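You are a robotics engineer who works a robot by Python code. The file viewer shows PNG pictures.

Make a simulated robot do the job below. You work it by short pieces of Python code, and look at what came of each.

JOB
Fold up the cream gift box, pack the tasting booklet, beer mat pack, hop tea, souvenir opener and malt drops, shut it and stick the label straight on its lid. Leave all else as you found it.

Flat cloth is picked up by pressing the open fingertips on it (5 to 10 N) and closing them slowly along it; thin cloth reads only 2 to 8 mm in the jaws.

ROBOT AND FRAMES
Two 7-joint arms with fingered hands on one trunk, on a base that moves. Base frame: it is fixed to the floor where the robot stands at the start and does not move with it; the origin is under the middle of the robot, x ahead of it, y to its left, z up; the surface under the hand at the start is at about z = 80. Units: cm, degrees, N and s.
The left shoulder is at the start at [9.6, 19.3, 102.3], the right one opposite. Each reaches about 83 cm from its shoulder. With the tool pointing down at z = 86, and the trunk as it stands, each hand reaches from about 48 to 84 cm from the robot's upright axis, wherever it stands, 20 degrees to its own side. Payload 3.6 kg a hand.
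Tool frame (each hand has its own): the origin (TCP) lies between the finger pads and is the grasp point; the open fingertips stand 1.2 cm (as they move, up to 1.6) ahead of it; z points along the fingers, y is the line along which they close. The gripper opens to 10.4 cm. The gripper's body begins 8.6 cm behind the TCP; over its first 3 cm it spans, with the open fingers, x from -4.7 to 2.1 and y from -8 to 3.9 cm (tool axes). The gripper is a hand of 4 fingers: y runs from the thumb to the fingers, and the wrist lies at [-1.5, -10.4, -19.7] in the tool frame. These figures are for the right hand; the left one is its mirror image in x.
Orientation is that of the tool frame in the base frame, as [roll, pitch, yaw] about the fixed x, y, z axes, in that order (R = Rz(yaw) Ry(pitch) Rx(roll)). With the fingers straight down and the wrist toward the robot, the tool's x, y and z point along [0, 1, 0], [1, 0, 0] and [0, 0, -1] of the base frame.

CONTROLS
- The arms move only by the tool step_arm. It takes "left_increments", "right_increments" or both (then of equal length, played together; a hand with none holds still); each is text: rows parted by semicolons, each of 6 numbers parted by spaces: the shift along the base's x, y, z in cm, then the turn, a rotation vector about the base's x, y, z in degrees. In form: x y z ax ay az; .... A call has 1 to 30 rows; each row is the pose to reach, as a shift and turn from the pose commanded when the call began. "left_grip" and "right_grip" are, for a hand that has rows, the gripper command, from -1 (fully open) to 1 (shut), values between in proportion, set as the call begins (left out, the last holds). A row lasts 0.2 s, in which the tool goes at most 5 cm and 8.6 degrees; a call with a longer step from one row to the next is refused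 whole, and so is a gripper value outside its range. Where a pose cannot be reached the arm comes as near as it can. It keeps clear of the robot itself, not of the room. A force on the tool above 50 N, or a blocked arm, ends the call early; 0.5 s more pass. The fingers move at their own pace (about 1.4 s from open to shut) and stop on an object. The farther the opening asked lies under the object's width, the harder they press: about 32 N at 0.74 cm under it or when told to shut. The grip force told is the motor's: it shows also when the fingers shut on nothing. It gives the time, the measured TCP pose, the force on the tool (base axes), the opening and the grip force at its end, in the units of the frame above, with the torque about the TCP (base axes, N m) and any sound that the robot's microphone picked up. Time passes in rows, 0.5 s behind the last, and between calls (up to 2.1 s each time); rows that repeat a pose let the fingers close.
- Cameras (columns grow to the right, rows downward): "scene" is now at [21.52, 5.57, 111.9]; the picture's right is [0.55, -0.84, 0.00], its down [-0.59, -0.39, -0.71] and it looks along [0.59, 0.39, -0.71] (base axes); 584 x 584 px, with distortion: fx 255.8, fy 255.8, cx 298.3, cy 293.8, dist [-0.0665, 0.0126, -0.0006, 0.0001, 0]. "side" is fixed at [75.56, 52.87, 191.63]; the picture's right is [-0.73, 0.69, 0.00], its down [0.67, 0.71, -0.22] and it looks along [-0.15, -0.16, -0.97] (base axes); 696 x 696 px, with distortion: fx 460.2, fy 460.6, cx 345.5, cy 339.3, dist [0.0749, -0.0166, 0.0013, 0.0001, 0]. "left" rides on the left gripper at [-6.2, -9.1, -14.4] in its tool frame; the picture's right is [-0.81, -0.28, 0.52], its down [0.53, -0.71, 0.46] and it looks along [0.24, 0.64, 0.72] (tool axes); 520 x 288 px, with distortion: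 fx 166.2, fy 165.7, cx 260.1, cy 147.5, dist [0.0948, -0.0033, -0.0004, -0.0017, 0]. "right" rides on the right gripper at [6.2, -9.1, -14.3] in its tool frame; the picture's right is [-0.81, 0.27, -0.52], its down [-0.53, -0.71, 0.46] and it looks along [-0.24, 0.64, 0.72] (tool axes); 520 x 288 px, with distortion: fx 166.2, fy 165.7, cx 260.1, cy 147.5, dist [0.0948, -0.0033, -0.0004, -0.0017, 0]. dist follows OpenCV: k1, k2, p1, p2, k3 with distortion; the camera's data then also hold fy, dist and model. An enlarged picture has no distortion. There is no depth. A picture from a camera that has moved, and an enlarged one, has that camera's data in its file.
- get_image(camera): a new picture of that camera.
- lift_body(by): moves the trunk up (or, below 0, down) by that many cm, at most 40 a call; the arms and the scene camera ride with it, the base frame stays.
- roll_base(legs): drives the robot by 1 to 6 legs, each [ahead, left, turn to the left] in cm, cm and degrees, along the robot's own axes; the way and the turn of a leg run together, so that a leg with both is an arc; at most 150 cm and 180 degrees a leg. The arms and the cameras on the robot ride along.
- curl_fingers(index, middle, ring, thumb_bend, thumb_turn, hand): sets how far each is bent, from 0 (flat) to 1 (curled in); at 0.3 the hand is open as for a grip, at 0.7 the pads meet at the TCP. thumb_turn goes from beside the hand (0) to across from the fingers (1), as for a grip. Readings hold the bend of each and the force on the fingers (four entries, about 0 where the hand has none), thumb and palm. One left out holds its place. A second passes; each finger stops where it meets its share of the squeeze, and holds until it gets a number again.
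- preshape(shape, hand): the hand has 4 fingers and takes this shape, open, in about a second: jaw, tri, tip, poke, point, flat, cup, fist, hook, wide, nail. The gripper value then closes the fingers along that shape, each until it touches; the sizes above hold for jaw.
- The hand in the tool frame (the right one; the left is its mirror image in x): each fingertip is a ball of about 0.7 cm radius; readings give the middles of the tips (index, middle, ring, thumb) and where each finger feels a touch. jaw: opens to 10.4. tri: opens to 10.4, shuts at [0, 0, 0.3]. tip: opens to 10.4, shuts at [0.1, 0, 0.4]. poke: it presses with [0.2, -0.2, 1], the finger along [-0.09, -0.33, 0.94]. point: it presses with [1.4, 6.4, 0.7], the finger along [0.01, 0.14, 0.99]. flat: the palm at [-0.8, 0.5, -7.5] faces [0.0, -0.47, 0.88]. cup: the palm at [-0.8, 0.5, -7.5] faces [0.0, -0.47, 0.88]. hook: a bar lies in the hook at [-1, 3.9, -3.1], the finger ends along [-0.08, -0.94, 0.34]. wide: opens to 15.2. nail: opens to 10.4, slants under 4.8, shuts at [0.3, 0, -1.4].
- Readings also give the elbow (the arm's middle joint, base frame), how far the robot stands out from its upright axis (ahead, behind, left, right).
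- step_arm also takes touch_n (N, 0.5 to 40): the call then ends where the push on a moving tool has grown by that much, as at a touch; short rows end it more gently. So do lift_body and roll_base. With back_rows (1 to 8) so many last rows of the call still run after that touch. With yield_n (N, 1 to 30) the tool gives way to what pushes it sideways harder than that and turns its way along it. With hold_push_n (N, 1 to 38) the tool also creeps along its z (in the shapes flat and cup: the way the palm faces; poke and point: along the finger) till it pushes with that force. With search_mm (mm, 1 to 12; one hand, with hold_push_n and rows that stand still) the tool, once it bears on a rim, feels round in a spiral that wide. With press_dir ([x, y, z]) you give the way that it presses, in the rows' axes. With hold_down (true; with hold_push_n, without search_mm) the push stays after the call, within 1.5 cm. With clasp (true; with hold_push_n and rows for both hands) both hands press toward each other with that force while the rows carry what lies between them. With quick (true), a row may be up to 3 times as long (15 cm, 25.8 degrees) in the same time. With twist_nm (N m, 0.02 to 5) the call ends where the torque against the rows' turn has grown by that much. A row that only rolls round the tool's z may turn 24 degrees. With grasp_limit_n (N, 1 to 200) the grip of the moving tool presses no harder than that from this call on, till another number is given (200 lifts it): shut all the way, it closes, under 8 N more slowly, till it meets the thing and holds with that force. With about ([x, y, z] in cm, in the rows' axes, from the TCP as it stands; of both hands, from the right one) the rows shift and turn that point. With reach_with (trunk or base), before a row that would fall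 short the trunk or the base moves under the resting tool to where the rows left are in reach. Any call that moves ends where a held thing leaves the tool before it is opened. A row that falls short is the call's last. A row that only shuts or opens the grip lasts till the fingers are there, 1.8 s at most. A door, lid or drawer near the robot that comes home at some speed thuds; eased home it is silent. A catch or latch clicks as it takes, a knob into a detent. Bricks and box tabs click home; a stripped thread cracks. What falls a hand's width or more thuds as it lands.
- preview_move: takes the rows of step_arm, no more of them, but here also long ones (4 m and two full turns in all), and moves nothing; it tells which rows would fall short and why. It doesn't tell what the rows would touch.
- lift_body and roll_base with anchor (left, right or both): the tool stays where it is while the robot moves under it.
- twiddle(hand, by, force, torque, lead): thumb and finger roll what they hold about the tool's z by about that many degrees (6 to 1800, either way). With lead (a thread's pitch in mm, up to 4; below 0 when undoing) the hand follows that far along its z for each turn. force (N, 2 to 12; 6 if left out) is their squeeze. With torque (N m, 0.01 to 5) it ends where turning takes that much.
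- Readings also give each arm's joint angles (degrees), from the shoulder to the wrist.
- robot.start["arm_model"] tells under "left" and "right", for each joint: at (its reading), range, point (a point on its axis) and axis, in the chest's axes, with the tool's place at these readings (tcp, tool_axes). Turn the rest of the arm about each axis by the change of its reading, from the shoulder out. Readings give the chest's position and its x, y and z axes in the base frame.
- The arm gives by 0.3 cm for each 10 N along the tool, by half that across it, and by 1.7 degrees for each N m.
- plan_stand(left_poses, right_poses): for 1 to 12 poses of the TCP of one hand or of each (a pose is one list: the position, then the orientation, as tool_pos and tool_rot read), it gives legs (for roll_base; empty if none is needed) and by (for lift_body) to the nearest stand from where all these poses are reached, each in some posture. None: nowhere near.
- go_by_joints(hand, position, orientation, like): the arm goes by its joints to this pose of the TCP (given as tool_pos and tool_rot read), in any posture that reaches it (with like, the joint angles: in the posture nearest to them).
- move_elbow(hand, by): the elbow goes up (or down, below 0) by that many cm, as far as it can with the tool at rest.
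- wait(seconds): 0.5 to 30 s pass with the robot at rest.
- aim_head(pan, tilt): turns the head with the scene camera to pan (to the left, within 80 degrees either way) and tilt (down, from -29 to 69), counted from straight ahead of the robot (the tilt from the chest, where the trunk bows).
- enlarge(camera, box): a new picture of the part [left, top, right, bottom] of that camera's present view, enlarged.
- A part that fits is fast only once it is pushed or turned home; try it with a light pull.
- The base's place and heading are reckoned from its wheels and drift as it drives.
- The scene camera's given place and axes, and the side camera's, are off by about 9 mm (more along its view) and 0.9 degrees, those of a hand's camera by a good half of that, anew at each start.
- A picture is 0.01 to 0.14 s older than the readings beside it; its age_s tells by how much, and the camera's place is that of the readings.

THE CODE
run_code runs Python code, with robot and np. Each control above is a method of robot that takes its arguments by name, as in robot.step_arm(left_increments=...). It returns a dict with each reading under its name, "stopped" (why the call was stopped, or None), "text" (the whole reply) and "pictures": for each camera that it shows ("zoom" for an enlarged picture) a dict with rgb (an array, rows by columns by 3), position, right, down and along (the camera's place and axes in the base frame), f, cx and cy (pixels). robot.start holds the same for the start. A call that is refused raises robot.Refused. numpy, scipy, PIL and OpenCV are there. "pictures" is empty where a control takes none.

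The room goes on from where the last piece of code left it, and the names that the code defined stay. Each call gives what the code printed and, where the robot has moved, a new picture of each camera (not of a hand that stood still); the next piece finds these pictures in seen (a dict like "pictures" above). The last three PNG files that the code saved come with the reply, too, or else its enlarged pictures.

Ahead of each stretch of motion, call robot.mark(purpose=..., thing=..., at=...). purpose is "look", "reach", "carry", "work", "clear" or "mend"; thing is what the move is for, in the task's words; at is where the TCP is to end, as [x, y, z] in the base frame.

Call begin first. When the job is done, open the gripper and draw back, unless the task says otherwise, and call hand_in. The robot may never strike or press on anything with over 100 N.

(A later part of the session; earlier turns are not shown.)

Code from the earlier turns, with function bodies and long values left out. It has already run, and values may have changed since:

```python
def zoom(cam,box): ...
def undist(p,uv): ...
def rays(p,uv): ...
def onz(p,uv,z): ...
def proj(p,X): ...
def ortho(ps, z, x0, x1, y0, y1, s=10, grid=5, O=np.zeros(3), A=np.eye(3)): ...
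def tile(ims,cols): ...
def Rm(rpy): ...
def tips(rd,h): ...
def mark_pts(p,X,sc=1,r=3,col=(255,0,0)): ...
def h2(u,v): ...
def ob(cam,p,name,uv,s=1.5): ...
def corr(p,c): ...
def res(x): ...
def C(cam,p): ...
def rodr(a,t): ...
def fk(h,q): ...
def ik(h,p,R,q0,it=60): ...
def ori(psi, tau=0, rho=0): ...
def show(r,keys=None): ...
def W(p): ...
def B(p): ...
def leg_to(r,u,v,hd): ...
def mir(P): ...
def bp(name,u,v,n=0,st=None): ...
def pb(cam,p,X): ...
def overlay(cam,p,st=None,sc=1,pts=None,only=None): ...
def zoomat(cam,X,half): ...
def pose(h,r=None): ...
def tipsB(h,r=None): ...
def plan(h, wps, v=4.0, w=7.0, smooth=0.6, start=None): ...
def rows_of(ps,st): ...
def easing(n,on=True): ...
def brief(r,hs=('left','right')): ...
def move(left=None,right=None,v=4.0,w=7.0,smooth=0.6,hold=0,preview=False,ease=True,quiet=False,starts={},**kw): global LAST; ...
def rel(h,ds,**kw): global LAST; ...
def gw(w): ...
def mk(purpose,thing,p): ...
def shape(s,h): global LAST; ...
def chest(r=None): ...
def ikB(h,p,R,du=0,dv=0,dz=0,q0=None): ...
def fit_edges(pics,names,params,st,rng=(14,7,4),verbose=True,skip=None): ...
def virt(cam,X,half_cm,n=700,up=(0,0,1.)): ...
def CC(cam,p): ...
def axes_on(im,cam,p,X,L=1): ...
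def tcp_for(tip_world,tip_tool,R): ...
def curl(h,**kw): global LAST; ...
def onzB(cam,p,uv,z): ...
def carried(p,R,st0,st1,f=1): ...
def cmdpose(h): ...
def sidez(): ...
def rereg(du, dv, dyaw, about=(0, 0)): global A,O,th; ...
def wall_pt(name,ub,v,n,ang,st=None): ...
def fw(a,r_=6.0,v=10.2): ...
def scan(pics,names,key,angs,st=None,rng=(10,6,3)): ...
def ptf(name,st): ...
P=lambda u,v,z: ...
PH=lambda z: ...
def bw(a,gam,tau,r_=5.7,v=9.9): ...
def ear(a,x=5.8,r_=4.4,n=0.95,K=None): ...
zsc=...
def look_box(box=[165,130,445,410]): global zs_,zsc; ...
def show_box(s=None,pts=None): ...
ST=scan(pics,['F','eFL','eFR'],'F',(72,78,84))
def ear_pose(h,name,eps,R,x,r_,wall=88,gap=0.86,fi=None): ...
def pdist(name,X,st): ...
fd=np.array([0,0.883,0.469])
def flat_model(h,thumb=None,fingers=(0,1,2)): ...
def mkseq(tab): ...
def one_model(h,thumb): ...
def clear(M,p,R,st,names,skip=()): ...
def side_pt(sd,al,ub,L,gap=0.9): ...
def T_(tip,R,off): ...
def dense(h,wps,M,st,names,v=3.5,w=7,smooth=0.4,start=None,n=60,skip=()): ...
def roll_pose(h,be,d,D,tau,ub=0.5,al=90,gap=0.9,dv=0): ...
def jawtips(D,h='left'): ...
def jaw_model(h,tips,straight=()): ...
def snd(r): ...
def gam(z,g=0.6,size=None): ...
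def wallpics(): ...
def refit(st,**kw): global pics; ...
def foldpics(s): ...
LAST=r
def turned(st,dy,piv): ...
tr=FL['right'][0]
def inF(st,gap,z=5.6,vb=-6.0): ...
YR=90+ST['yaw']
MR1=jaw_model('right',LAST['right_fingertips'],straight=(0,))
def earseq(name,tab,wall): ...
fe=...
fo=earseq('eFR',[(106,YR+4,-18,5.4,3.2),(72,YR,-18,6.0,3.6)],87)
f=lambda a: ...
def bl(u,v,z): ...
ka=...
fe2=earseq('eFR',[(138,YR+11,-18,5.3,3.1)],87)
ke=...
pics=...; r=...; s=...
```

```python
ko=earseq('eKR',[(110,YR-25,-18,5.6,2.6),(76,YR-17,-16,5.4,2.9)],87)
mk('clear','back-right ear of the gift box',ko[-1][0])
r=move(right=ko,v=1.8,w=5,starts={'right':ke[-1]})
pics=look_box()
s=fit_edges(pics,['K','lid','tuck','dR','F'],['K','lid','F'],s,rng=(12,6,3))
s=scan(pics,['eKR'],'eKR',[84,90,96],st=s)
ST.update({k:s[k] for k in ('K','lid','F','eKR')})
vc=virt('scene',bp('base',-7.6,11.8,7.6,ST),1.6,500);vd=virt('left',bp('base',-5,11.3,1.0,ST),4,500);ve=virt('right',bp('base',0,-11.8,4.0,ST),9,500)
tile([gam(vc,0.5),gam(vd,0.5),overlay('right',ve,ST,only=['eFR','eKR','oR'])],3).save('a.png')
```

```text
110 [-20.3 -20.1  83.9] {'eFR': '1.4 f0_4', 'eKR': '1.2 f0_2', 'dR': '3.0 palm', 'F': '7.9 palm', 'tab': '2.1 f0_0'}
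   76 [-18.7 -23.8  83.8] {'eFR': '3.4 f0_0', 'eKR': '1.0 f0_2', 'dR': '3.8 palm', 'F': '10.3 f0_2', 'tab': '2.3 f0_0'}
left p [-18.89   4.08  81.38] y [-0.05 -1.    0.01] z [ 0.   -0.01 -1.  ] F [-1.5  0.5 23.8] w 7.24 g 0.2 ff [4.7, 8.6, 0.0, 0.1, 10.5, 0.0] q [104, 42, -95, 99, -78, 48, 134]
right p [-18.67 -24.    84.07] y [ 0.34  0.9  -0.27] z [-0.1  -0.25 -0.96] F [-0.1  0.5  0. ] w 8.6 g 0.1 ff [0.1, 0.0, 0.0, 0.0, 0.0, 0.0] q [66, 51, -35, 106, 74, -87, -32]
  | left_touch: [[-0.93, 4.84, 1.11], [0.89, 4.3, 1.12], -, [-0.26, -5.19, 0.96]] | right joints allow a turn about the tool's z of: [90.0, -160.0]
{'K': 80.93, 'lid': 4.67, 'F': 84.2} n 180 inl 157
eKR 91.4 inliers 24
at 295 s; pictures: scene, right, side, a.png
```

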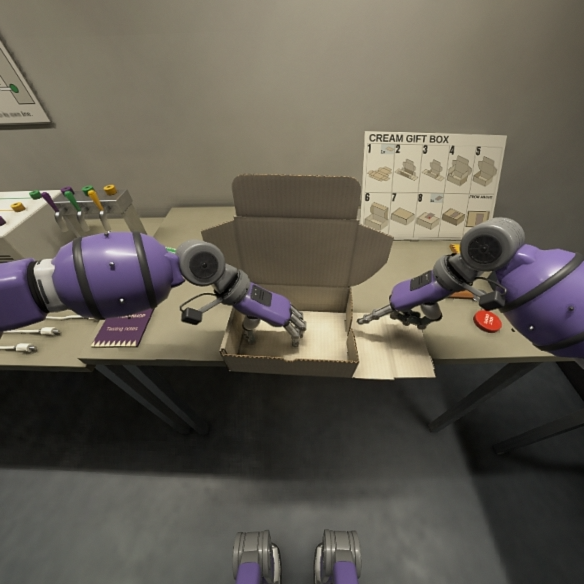

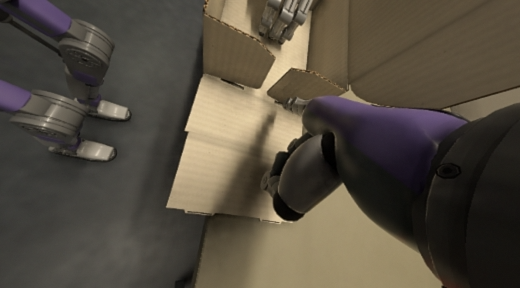

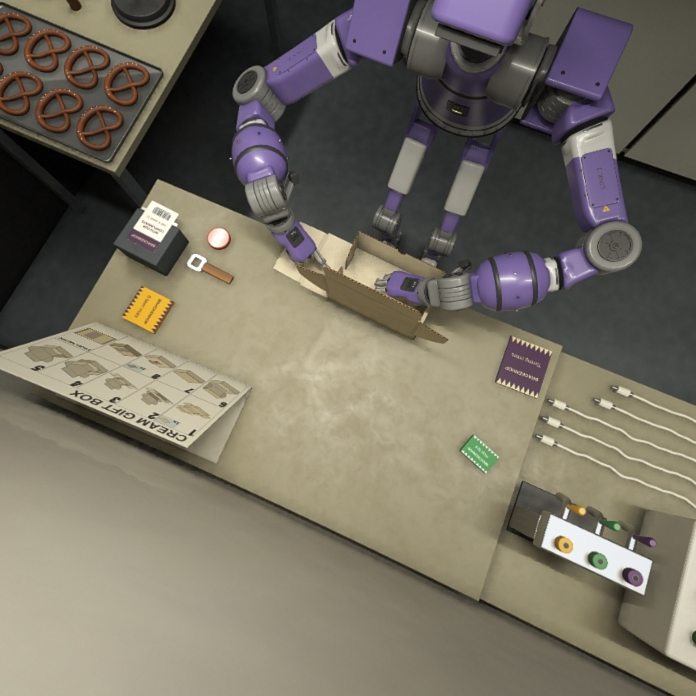

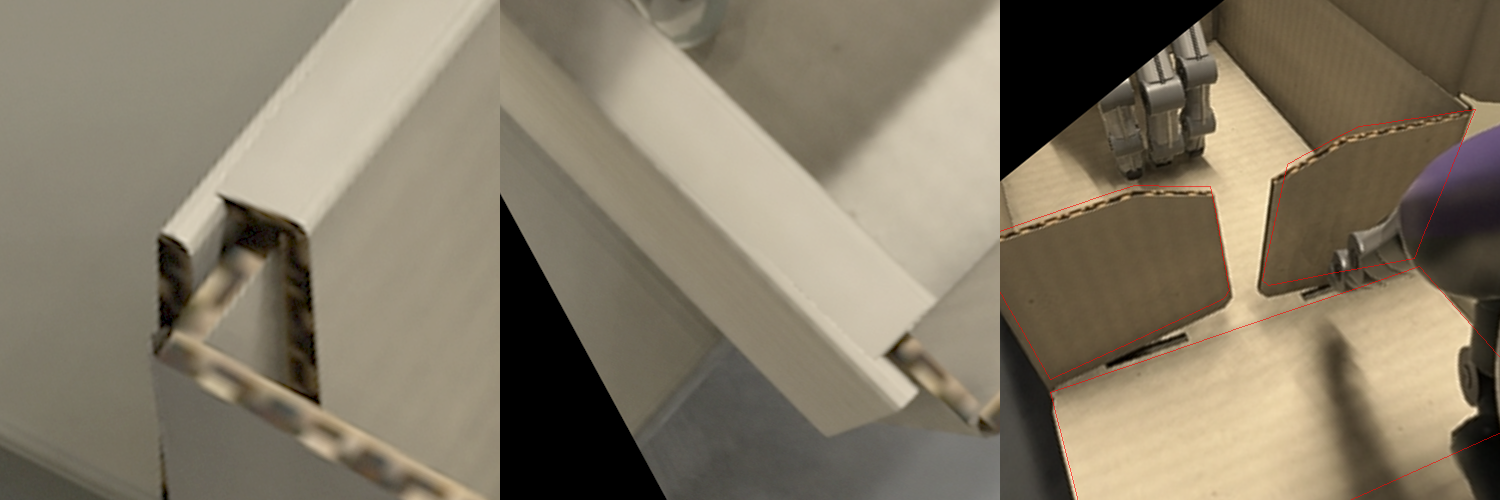

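```python
ve=virt('right',bp('base',0,-11.8,4.0,ST),9,1000)
s=fit_edges([('right',ve)],['eFR','eKR','oR'],['K','F','u','dz'],dict(ST,K=83,dz=-0.1),rng=(20,12,6))
s=fit_edges([('right',ve)],['eFR','eKR','oR'],['K','F','u','dz','eKR','eFR'],s,rng=(8,5))
tile([overlay('right',ve,s,only=['eFR','eKR','oR'])],1).save('a.png')
for n,sg in (('eKR',1),('eFR',-1)): print(n,bp(n,sg*15.14,-16.75,0,dict(s,dz=0)))
```

```text
{'K': 85.09, 'F': 86.6, 'u': -18.38, 'dz': -0.08} n 43 inl 22
{'K': 85.81, 'F': 84.25, 'u': -18.38, 'dz': -0.01, 'eKR': 90.63, 'eFR': 90.29} n 38 inl 25
eKR [-15.74007827 -12.11443156  87.88188929]
eFR [-22.82626789 -11.65974063  87.99906593]
at 295 s; pictures: a.png
```

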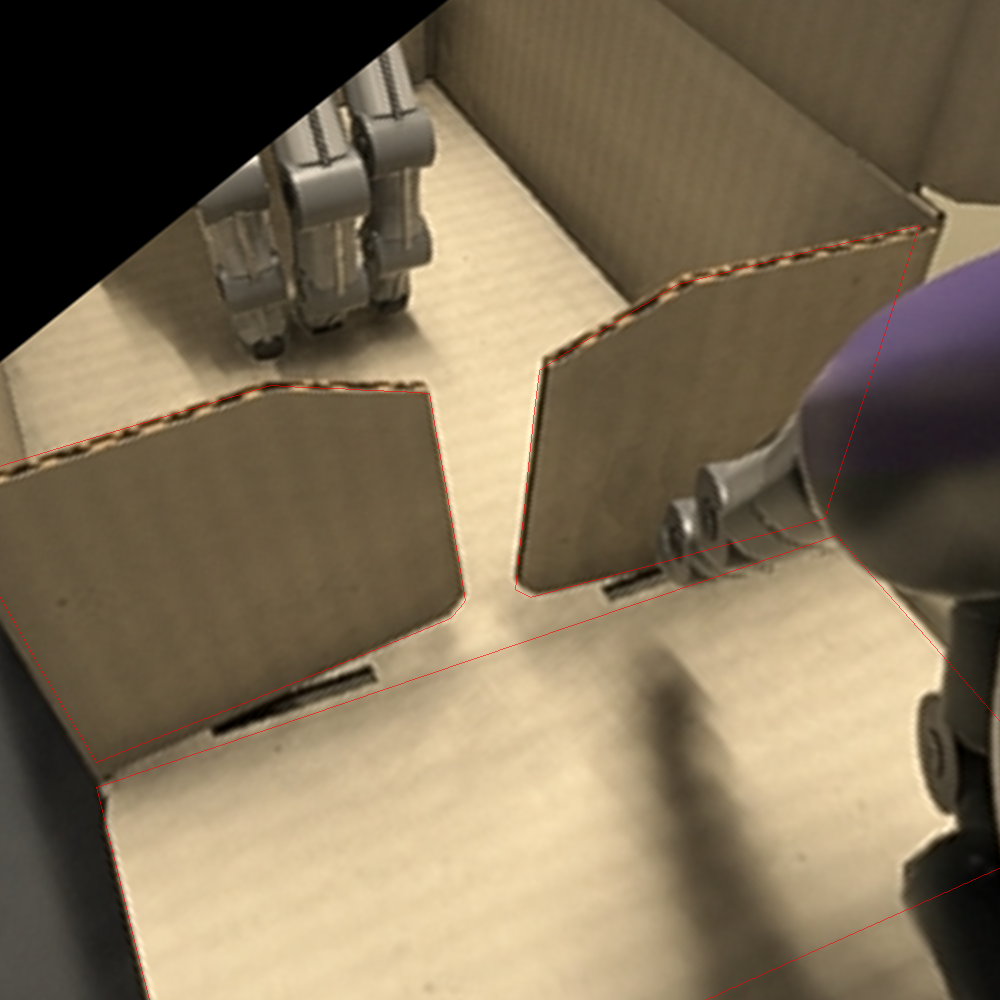

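```python
ST.update(K=84,lid=1.6,F=84.3,eKR=91,eFR=92)
def eartop(name,wall,x=4.5):
    sg=1 if name[1]=='K' else -1
    return bp(name,sg*15.17,-(11.8+x),0,dict(ST,**{name[1]:wall}))
def over(name,wall,psi,dz,tau=12):
    R=ori(psi,tau);d=R@fd
    return T_(eartop(name,wall)+d*1.1+[0,0,0.75+dz],R,tr)
pk=[T_([-16.3,-15.0,89.0],ori(65,0),tr),over('eKR',84,60,1.6),over('eKR',84,60,0.1),(*over('eKR',90,60,-0.8),0.6),(*over('eKR',90,60,1.6),1.2)]
pf=[over('eFR',84,68,1.6),over('eFR',84,68,0.1),(*over('eFR',90,68,-0.8),0.6),(*over('eFR',90,68,1.8),1.2)]
for it in (pk[2],pk[3],pf[1],pf[2]): print(np.round(it[0],1),clear(MR1,it[0],it[1],ST,['eKR','eFR','dR','lid','F','tab']))
app=[T_(bl(-7.5,-18.5,88.5),ori(YR-28,14),tr),T_(bl(-10.7,-23.3,85.0),ori(YR-38,17),tr),T_(bl(-10.8,-25.0,79.3),ori(YR-44,19),tr),T_(bl(-8.1,-24.8,78.0),ori(YR-45,20),tr),T_(bl(-6.0,-24.1,78.2),ori(YR-45,20),tr)]
dense('right',pk[:2],MR1,ST,['eKR','eFR','dR','lid','tab'])
dense('right',app,MR1,ST,['iR','oR','eFR','F','table'],start=pf[-1][:2])
lift=[T_(side_pt('R',al,ub,12.2),ori(YR-90+psi,tau),tr) for al,ub,psi,tau in [(3,-6.1,45,20),(18,-6.1,45,20),(32,-5.9,47,20),(47,-4.9,61,20),(63,-3.6,76,20),(80,-2.6,88,20)]]
dense('right',lift,MR1,ST,['table','dR'],start=app[-1])
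r=move(right=pk+pf+app+lift,preview=True)
```

```text
[-17.8 -19.5  84.3] {'eKR': '-0.0 f0_1', 'eFR': '4.4 f0_3', 'dR': '3.2 f0_0', 'lid': '3.2 f0_0', 'F': '10.5 palm', 'tab': '5.4 c1'}
[-18.6 -19.4  82.9] {'eKR': '-0.8 f0_1', 'eFR': '3.2 f0_3', 'dR': '4.1 f0_0', 'lid': '4.1 f0_0', 'F': '9.6 palm', 'tab': '4.0 c1'}
[-25.1 -19.1  84.3] {'eKR': '4.4 f0_0', 'eFR': '-0.0 f0_1', 'dR': '10.0 palm', 'lid': '11.6 f0_0', 'F': '3.5 f0_3', 'tab': '5.4 c1'}
[-24.3 -19.2  82.9] {'eKR': '3.4 f0_0', 'eFR': '-0.8 f0_1', 'dR': '9.5 palm', 'lid': '10.9 f0_0', 'F': '3.9 f0_3', 'tab': '4.0 c1'}
{'eKR': (0.9, 'f0_0', 0.78), 'eFR': (3.7, 'f0_0', 0.0), 'dR': (3.3, 'palm', 1.0), 'lid': (3.3, 'f0_0', 1.0), 'tab': (2.7, 'f0_0', 0.0)}
{'iR': (0.5, 'f0_3', 1.0), 'oR': (3.8, 'f0_0', 1.0), 'eFR': (0.8, 'f0_0', 0.03), 'F': (3.6, 'f0_0', 0.14), 'table': (2.2, 'f0_0', 1.0)}
{'table': (2.2, 'f0_0', 0.0), 'dR': (8.1, 'palm', 1.0)}
32 rows: every row is in reach
right fingertips at the last pose, as now bent (base frame): [[43.9, 18.3, 92.1], [48.8, 9.7, 87.6], [50.4, 9.9, 87.9], [47.4, 9.0, 90.1]]
at 295 s; pictures: scene, side
```

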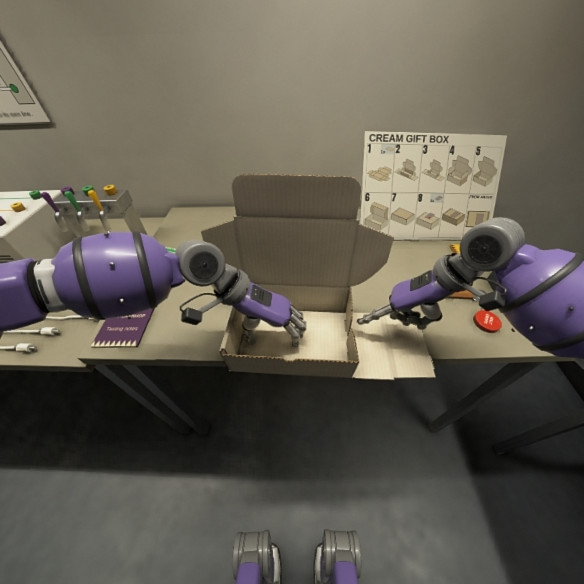

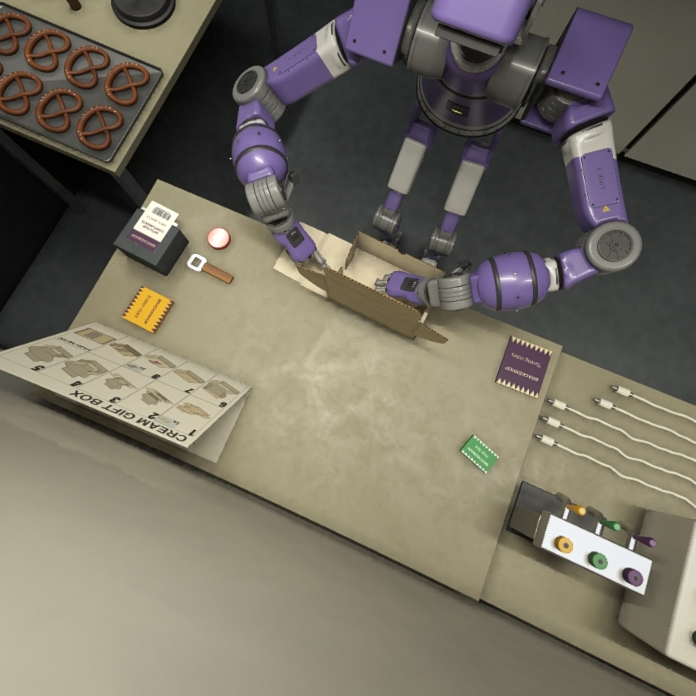

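```python
mk('work','right ears of the gift box',pf[2][0])
r=move(right=pk+pf,v=2.2,w=6,smooth=0.15)
pics=look_box()
s=fit_edges(pics,['K','lid','tuck','dR','F'],['K','lid','F'],dict(ST,K=88,F=88,lid=3),rng=(15,8,3))
s=scan(pics,['eKR'],'eKR',[84,90,96],st=s);s=scan(pics,['eFR'],'eFR',[84,90,96],st=s);show_box(s)
```

```text
left p [-18.88   4.07  81.38] y [-0.05 -1.    0.01] z [ 0.   -0.01 -1.  ] F [-2.3  1.3 23.8] w 7.24 g 0.7 ff [4.6, 8.3, 0.1, 0.1, 10.6, 0.0] q [104, 42, -95, 99, -78, 48, 134]
right p [-24.14 -19.05  85.18] y [0.37 0.91 0.2 ] z [ 0.08  0.19 -0.98] F [ 0.2 -0.5  0.1] w 8.81 g 0.1 ff [0.1, 0.1, 0.0, 0.0, 0.1, 0.1] q [35, 62, -14, 121, 91, -58, -41]
  | left_touch: [[-1.05, 4.92, 1.06], [0.9, 4.34, 1.07], -, [-0.3, -5.24, 1.05]] | right joints allow a turn about the tool's z of: [110.0, -170.0]
{'K': 86.69, 'lid': 4.22, 'F': 88.68} n 186 inl 143
eKR 94.4 inliers 10
eFR 92.9 inliers 17
at 299 s; pictures: scene, right, side, a.png
```

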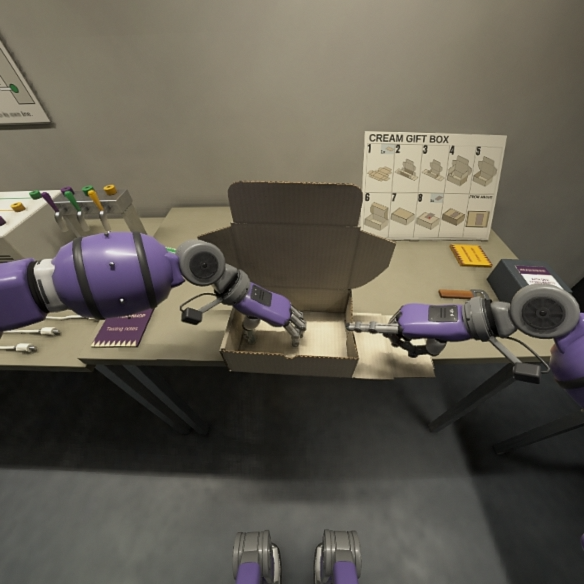

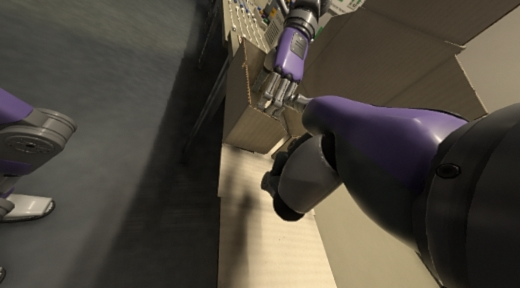

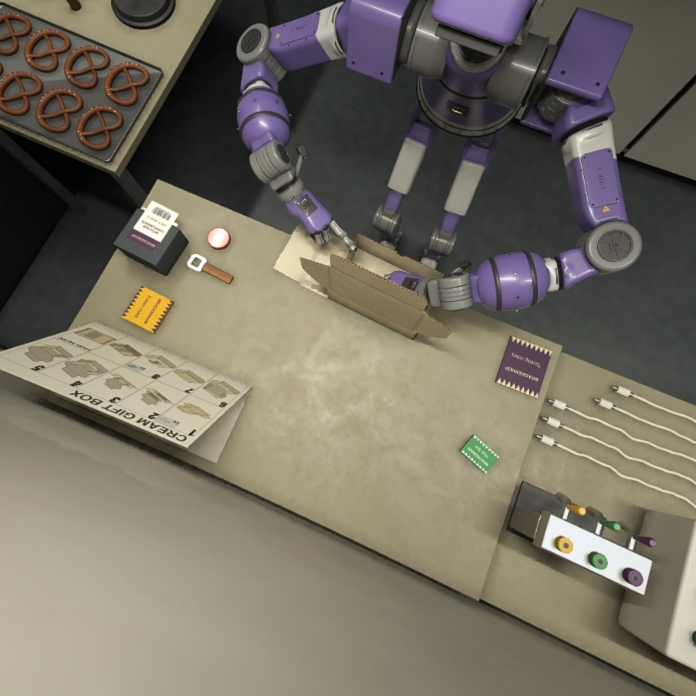

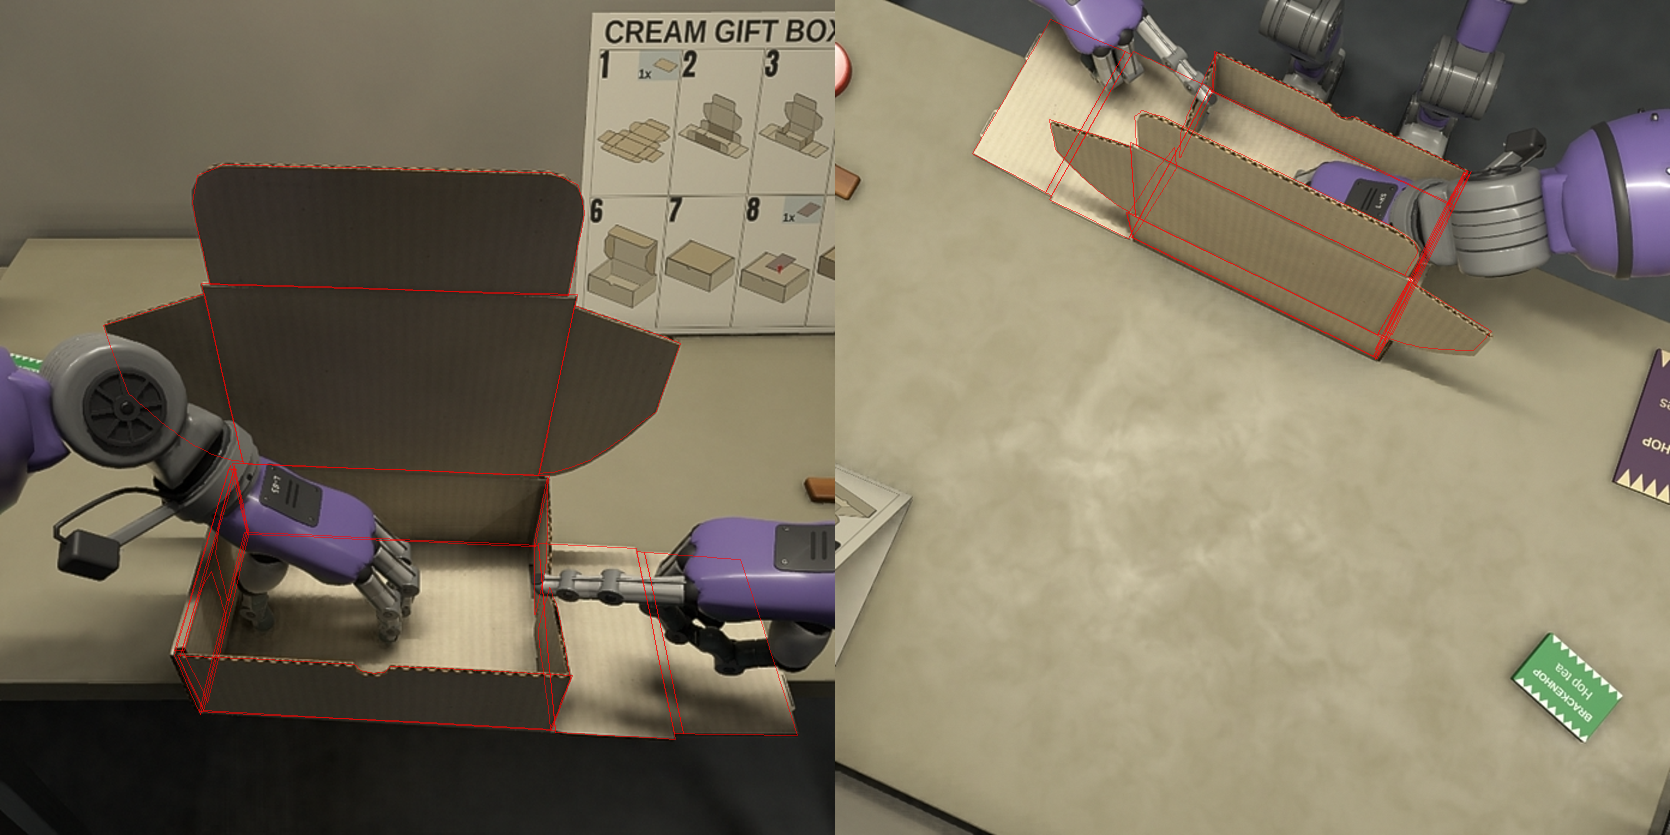

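```python
ST.update({k:s[k] for k in ('K','lid','F','eKR','eFR')})
mk('reach','right side flap of the gift box',app[-1][0])
r=move(right=app,v=3.0,smooth=0.4)
if not r.get('stopped'):
    mk('work','right side flap of the gift box',lift[-1][0])
    r=move(right=lift,v=2.0,w=6,smooth=0.3)
pics=look_box()
s=fit_edges(pics,['oR','iR'],['oR','sR'],dict(ST,oR=76,sR=8),rng=(20,10,4));show_box(s)
print(tipsB('right'))
```

```text
left p [-18.88   4.07  81.38] y [-0.05 -1.    0.01] z [ 0.   -0.01 -1.  ] F [-2.9  0.8 23.6] w 7.27 g 1.1 ff [4.7, 8.4, 0.0, 0.0, 10.5, 0.1] q [104, 42, -95, 99, -78, 48, 134]
right p [-31.47 -30.    72.76] y [0.71 0.62 0.35] z [ 0.26  0.23 -0.94] F [-0.2  0.1 -0.1] w 8.46 g 0.1 ff [0.0, 0.1, 0.0, 0.0, 0.0, 0.0] q [-10, 38, 20, 112, 95, -45, -69]
  | left_touch: [[-1.01, 4.94, 1.08], [0.97, 4.3, 1.14], -, [-0.34, -5.16, 0.97]] | right joints allow a turn about the tool's z of: [70.0, -180.0]
left p [-18.86   4.08  81.38] y [-0.05 -1.    0.01] z [ 0.   -0.01 -1.  ] F [-1.6  1.1 23.2] w 7.27 g 0.6 ff [4.9, 8.6, 0.0, 0.1, 9.9, 0.1] q [104, 42, -95, 100, -78, 48, 134]
right p [-21.58 -23.5   86.54] y [0.1  0.93 0.34] z [ 0.04  0.34 -0.94] F [-0.6 -0.5 -0.8] w 8.38 g 0.6 ff [1.0, 0.0, 0.0, 0.0, 0.1, 0.0] q [45, 56, -13, 99, 111, -78, -70]
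  | left_touch: [[-0.98, 5.01, 1.12], [0.72, 4.28, 1.15], -, [-0.34, -5.17, 1.04]] | right_touch: [[1.06, 10.26, -2.32], -, -, -] | right joints allow a turn about the tool's z of: [200.0, -130.0]
{'oR': 75.79, 'sR': 7.49} n 97 inl 63
[[-22.15328339 -15.3116392   91.82553499]
 [-20.89617234 -25.15450967  87.70256606]
 [-19.25443296 -25.4018334   88.11744287]
 [-22.47731349 -25.09800563  90.11725029]]
at 305 s; pictures: scene, right, side, a.png
```

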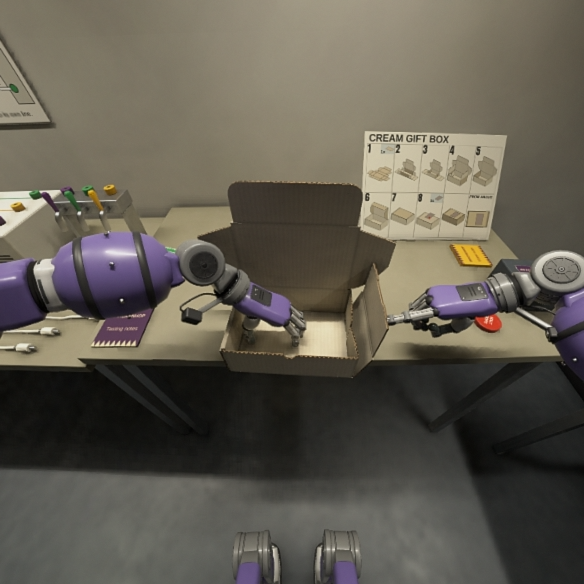

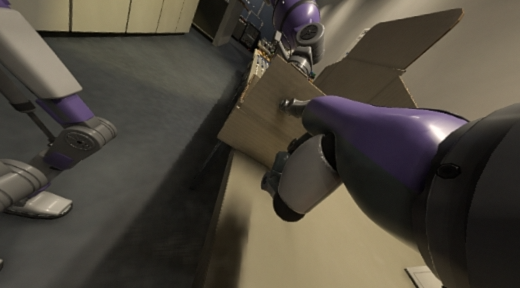

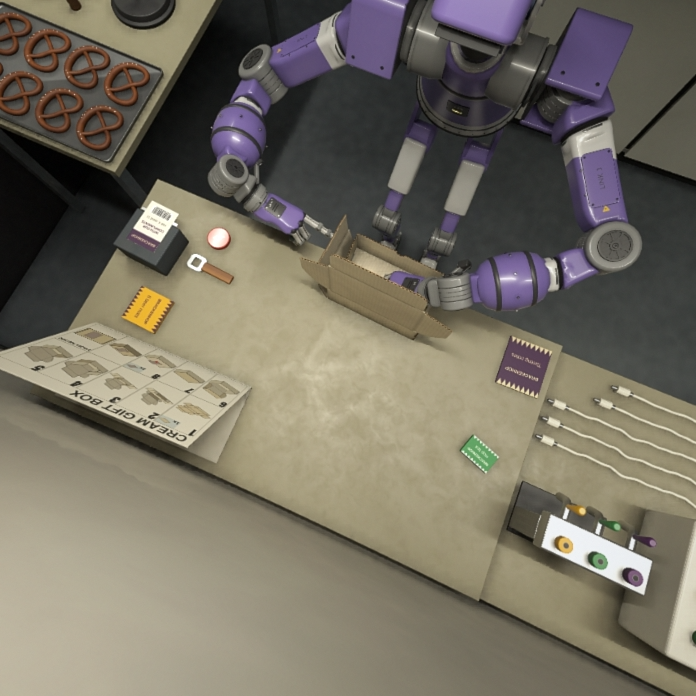

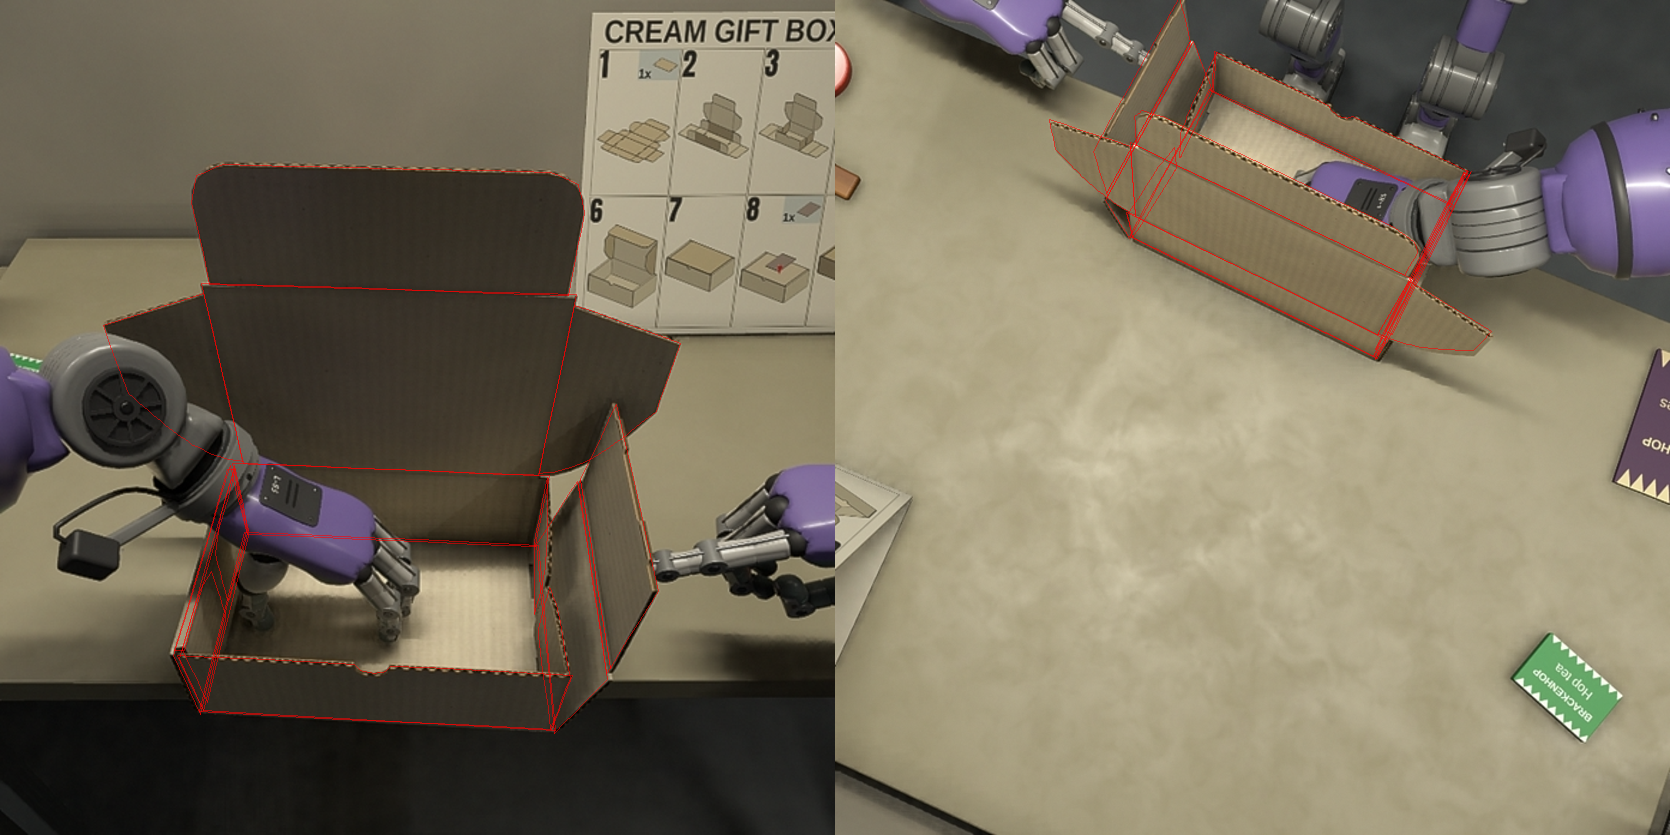

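```python
def roll_pose(h,be,d,D,tau,ub=0.5,al=90,gap=0.9,dv=0,sl=None):
    sd='L' if h=='left' else 'R';sg=1 if sd=='L' else -1;sl=be/2 if sl is None else sl
    st=dict(ST,**{'o'+sd:al,'s'+sd:sl,'i'+sd:be-sl})
    tip=bp('i'+sd,ub,sg*(20.55+d),-gap,st)+[0,sg*dv,0];R=ori(-90*sg+ST['yaw'],tau);f_,t_=jawtips(D,h)
    p=tip-R@f_
    print(be,'tip',np.round(tip,2),'thumb',np.round(p+R@t_,2),'tcp',np.round(p,2),'outer',np.round(bp('o'+sd,ub-1.1,sg*16,-0.77,st)[1],2))
    return p,R
D=7.6
c1=[roll_pose('right',0,2.3,D,32,al=72,ub=-0.3),roll_pose('right',5,2.2,D,38,sl=4,ub=0.3),roll_pose('right',35,2.2,D,37,sl=30),roll_pose('right',70,2.2,D,33,sl=58),roll_pose('right',104,2.2,D,28,sl=82,gap=0.75)]
r=move(right=c1,preview=True)
if 'every row is in reach' in r['text']:
    mk('work','right side wall of the gift box',c1[-1][0])
    shape('jaw','right')
    r=move(right=c1,v=1.3,w=6,smooth=0.3,right_grip=gw(D-1.45),grasp_limit_n=200)
    print(np.round(tipsB('right'),2).tolist())
    pics=look_box()
    s=fit_edges(pics,['oR','iR'],['oR','sR','iR'],dict(ST,oR=91,sR=70,iR=25),rng=(20,10,4))
    X=bp('base',-7.4,-11.6,7.6,ST)
    tile([overlay('scene',zsc,s,sc=1.1),gam(virt('scene',X,2,640),0.55),gam(virt('right',X,3,640),0.6)],3).save('a.png')
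```

```text
0 tip [-19.68 -16.35  90.24] thumb [-21.22 -22.72  86.3 ] tcp [-21.01 -19.7   88.63] outer -14.04
5 tip [-18.84 -12.86  91.02] thumb [-20.35 -18.79  86.42] tcp [-20.16 -16.03  89.05] outer -12.9
35 tip [-18.54 -11.39  90.99] thumb [-20.05 -17.39  86.49] tcp [-19.86 -14.59  89.08] outer -12.91
70 tip [-18.44  -9.95  90.06] thumb [-19.97 -16.25  86.01] tcp [-19.77 -13.27  88.39] outer -12.91
104 tip [-18.4   -9.3   88.42] thumb [-19.95 -15.93  84.94] tcp [-19.74 -12.76  87.05] outer -12.91
6 rows: every row is in reach
right fingertips at the last pose, as now bent (base frame): [[41.3, 27.7, 93.6], [46.5, 20.0, 88.2], [48.1, 20.3, 88.5], [45.1, 19.0, 90.6]]
right jaw [[0.59, 5.85, 0.28], [-1.17, 5.43, 0.47], [-2.78, 4.93, 0.23], [0.0, -5.7, 0.18]] [0.3, 0.34, 0.37, 0.32, 0.97] 9.86
left p [-18.86   4.08  81.38] y [-0.05 -1.    0.01] z [ 0.   -0.01 -1.  ] F [-1.9  0.8 22.3] w 7.27 g 0.9 ff [4.7, 8.4, 0.1, 0.0, 10.0, 0.1] q [104, 42, -95, 100, -78, 48, 134]
right p [-19.55 -12.4   87.54] y [0.06 0.88 0.48] z [ 0.04  0.48 -0.88] F [-0.5  0.2  3.2] w 6.23 g 0.1 ff [0.6, 2.5, 0.1, 0.0, 0.0, 0.0] q [52, 44, -22, 101, 107, -72, -64]
  | left_touch: [[-1.04, 4.86, 1.08], [0.85, 4.35, 1.08], -, [-0.27, -5.19, 1.05]] | right_touch: [[0.64, 3.54, 0.96], [-1.09, 4.0, 1.16], -, -] | right joints allow a turn about the tool's z of: [190.0, -140.0]
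[[-19.89, -8.86, 89.01], [-18.23, -8.74, 89.13], [-16.56, -9.23, 89.47], [-19.68, -15.68, 85.36]]
{'oR': 92.67, 'sR': 55.03, 'iR': 29.73} n 94 inl 74
at 309 s; pictures: scene, right, side, a.png
```

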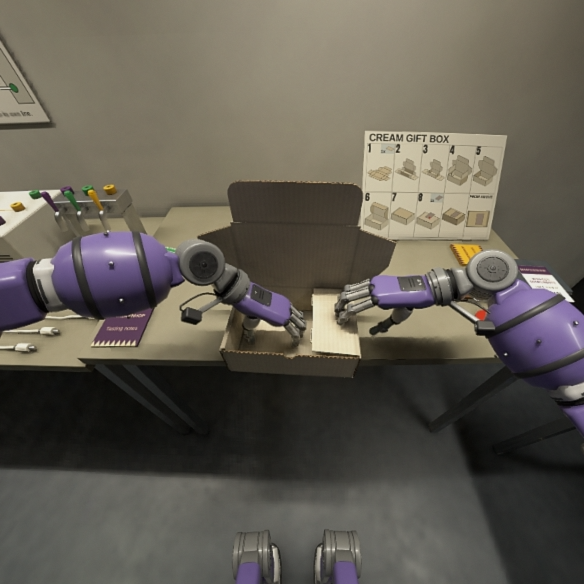

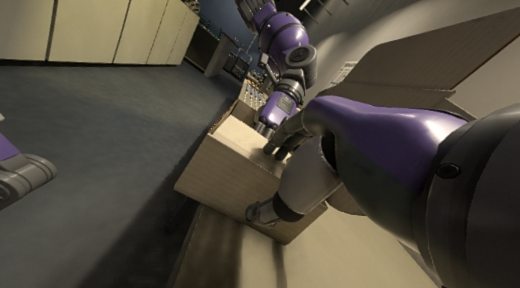

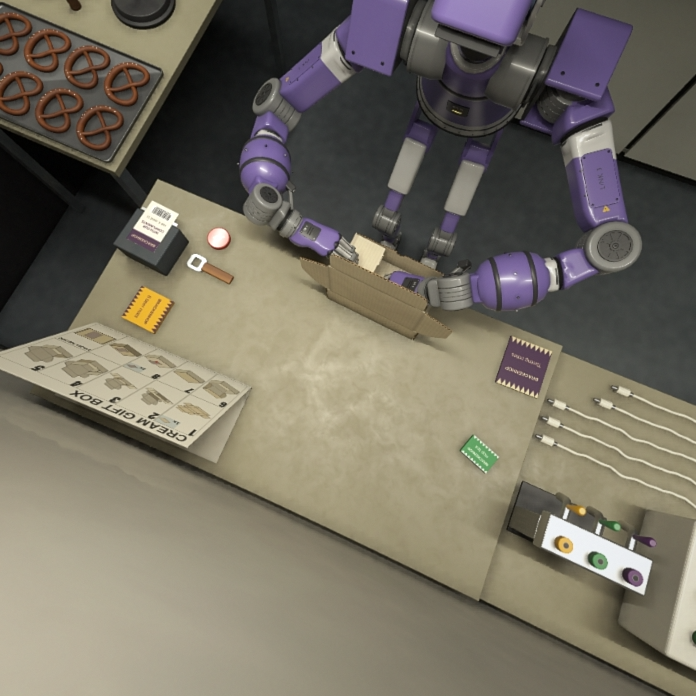

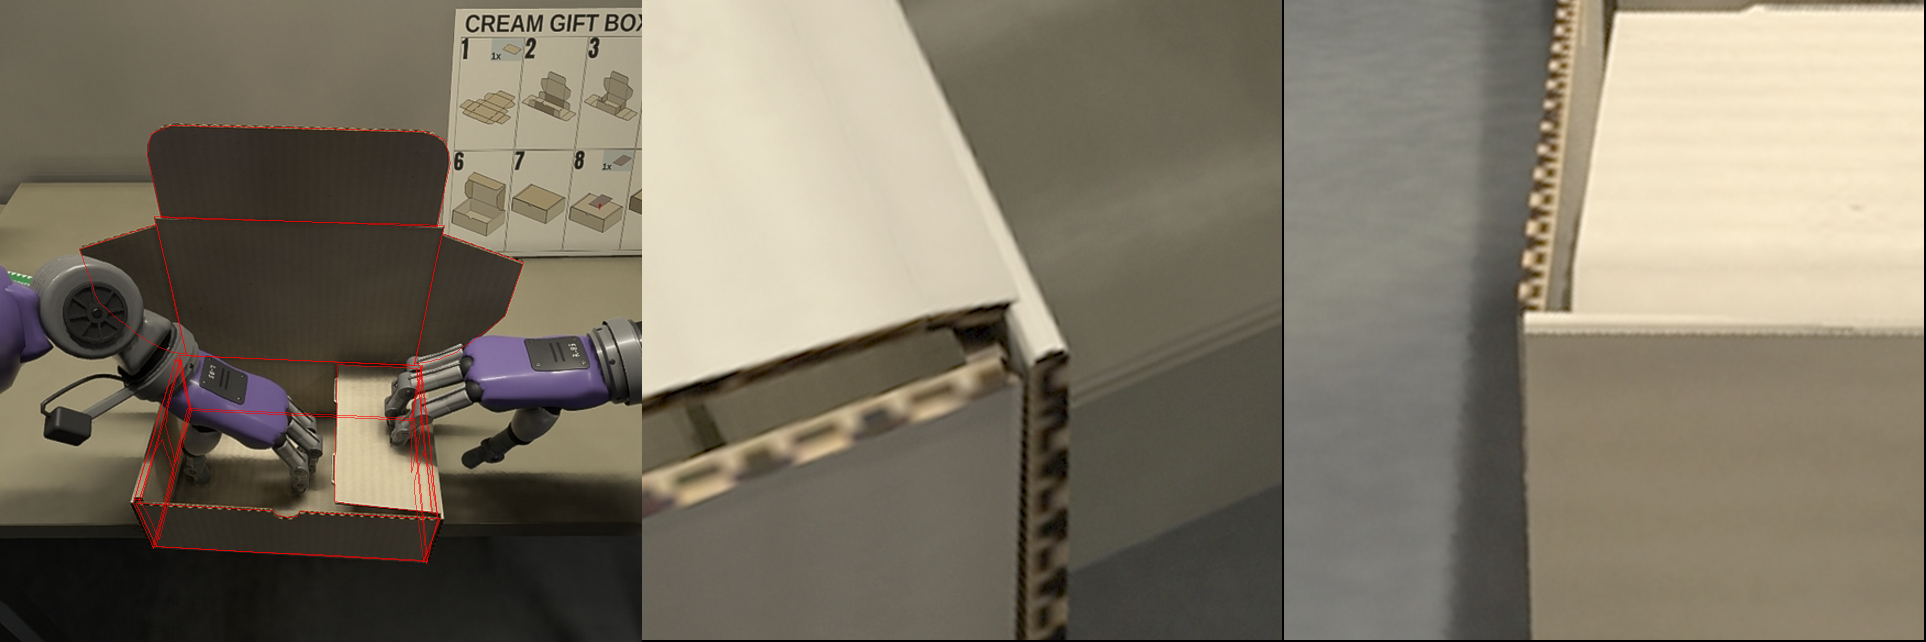

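```python
c0=cmdpose('right')
c1b=[roll_pose('right',108,2.2,D,26,sl=86,gap=0.8,al=91.5),roll_pose('right',112,3.8,D,21,sl=86,al=91.5),roll_pose('right',116,5.4,D,15,sl=86,al=91)]
D2,D3,D4=6.9,5.6,4.4
c2=[roll_pose('right',126,5.4,D2-0.5,10,sl=87),roll_pose('right',140,5.5,D2-0.5,6,sl=87)]
c3=[roll_pose('right',155,5.7,D3-0.5,3,sl=87)]
c4=[roll_pose('right',168,5.9,D4-0.5,1,sl=85)]
c5=[roll_pose('right',180,6.0,2.15,0,sl=88)]
r=move(right=c1b,v=0.8,w=4,smooth=0.2,touch_n=12,starts={'right':c0});print(np.round(tipsB('right'),2).tolist())
prev=c1b[-1]
if not r.get('stopped'):
    for c,D_ in ((c2,D2),(c3,D3)):
        r=move(right=c,v=0.8,w=5,smooth=0.3,right_grip=gw(D_-1.45),touch_n=10,starts={'right':prev});prev=c[-1]
        print(np.round(tipsB('right'),2).tolist());snd(r)
        if r.get('stopped'): break
def rpics():
    X=bp('base',-7.4,-11.6,7.6,ST)
    tile([gam(virt('scene',bp('base',-2,-10,3,ST),8,640),0.6),gam(virt('scene',X,2,640),0.55),gam(virt('left',bp('base',-2,-11,2,ST),8,640),0.6)],3).save('a.png')
rpics()
```

```text
right cmd-meas [-0.15 -0.19 -0.24] [-0.7  1.5 -0.2] res 0.04
108 tip [-18.38  -9.07  88.18] thumb [-19.94 -15.82  84.94] tcp [-19.72 -12.57  86.94] outer -12.81
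112 tip [-18.28  -7.57  87.47] thumb [-19.86 -14.57  84.84] tcp [-19.63 -11.17  86.54] outer -12.81
116 tip [-18.19  -6.26  86.52] thumb [-19.79 -13.5   84.64] tcp [-19.54  -9.94  85.98] outer -12.84
126 tip [-18.22  -6.72  85.73] thumb [-19.75 -12.92  84.7 ] tcp [-19.54  -9.84  85.62] outer -12.91
140 tip [-18.27  -7.39  84.54] thumb [-19.8  -13.65  83.95] tcp [-19.58 -10.51  84.65] outer -12.91
155 tip [-18.34  -8.39  83.39] thumb [-19.78 -13.37  83.2 ] tcp [-19.61 -10.85  83.7 ] outer -12.91
168 tip [-18.41  -9.51  82.61] thumb [-19.77 -13.3   82.62] tcp [-19.64 -11.36  83.03] outer -12.91
180 tip [-18.49 -10.71  82.16] thumb [-19.74 -12.75  82.24] tcp [-19.66 -11.68  82.61] outer -12.91
left p [-18.86   4.08  81.38] y [-0.05 -1.    0.01] z [ 0.   -0.01 -1.  ] F [-2.1  0.8 23.5] w 7.27 g 0.9 ff [4.5, 8.2, 0.1, 0.0, 10.6, 0.1] q [104, 42, -95, 100, -78, 48, 134]
right p [-19.56  -9.82  85.91] y [0.05 0.96 0.27] z [ 0.04  0.27 -0.96] F [-1.1  0.4  1.4] w 6.04 g 0.1 ff [0.2, 1.1, 0.0, 0.0, 0.1, 0.1] q [59, 42, -31, 106, 92, -72, -52]
  | left_touch: [[-0.99, 4.97, 1.12], [0.8, 4.26, 1.1], -, [-0.37, -5.25, 0.99]] | right_touch: [-, [-0.76, 3.59, 1.25], -, -] | right joints allow a turn about the tool's z of: [120.0, -150.0]
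[[-19.92, -6.04, 86.56], [-18.27, -6.17, 86.54], [-16.59, -6.29, 87.11], [-19.68, -13.5, 84.51]]
left p [-18.86   4.08  81.38] y [-0.05 -1.    0.01] z [ 0.   -0.01 -1.  ] F [-1.3  1.3 22.8] w 7.27 g 0.7 ff [4.7, 8.3, 0.0, 0.0, 10.2, 0.1] q [104, 42, -95, 100, -78, 48, 134]
right p [-19.46 -10.4   84.72] y [0.06 0.99 0.11] z [ 0.03  0.11 -0.99] F [-0.9  0.5  3.3] w 5.48 g 0.1 ff [1.2, 1.3, 0.0, 0.0, 0.2, 0.1] q [64, 42, -36, 107, 85, -76, -46]
  | left_touch: [[-1.0, 4.88, 1.09], [0.74, 4.38, 1.09], -, [-0.37, -5.24, 1.0]] | right_touch: [[0.6, 3.05, 0.8], [-1.04, 3.1, 0.84], -, -] | right joints allow a turn about the tool's z of: [110.0, -150.0]
[[-19.9, -6.85, 84.73], [-18.12, -7.09, 84.71], [-16.5, -7.09, 85.15], [-19.67, -13.91, 84.01]]
[]
left p [-18.86   4.08  81.38] y [-0.05 -1.    0.01] z [ 0.   -0.01 -1.  ] F [-1.5  0.5 24.7] w 7.28 g 0.4 ff [4.4, 8.6, 0.0, 0.0, 10.4, 0.1] q [104, 42, -95, 100, -78, 48, 134]
right p [-19.49 -10.64  83.64] y [0.06 1.   0.06] z [ 0.02  0.06 -1.  ] F [0.3 2.3 1.4] w 4.49 g 5.4 ff [1.6, 0.4, 0.2, 0.0, 0.0, 0.0] q [64, 41, -38, 107, 82, -77, -45]
  | left_touch: [[-1.02, 4.88, 1.05], [0.79, 4.3, 1.11], -, [-0.29, -5.15, 0.96]] | right_touch: [[0.6, 2.69, 0.77], [-1.15, 2.76, 0.66], [-2.64, 2.34, 0.28], -] | right joints allow a turn about the tool's z of: [150.0, -160.0]
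[[-19.89, -7.41, 83.42], [-18.24, -7.48, 83.5], [-16.56, -7.93, 83.82], [-19.59, -13.19, 83.16]]
[]
at 314 s; pictures: scene, right, side, a.png
```

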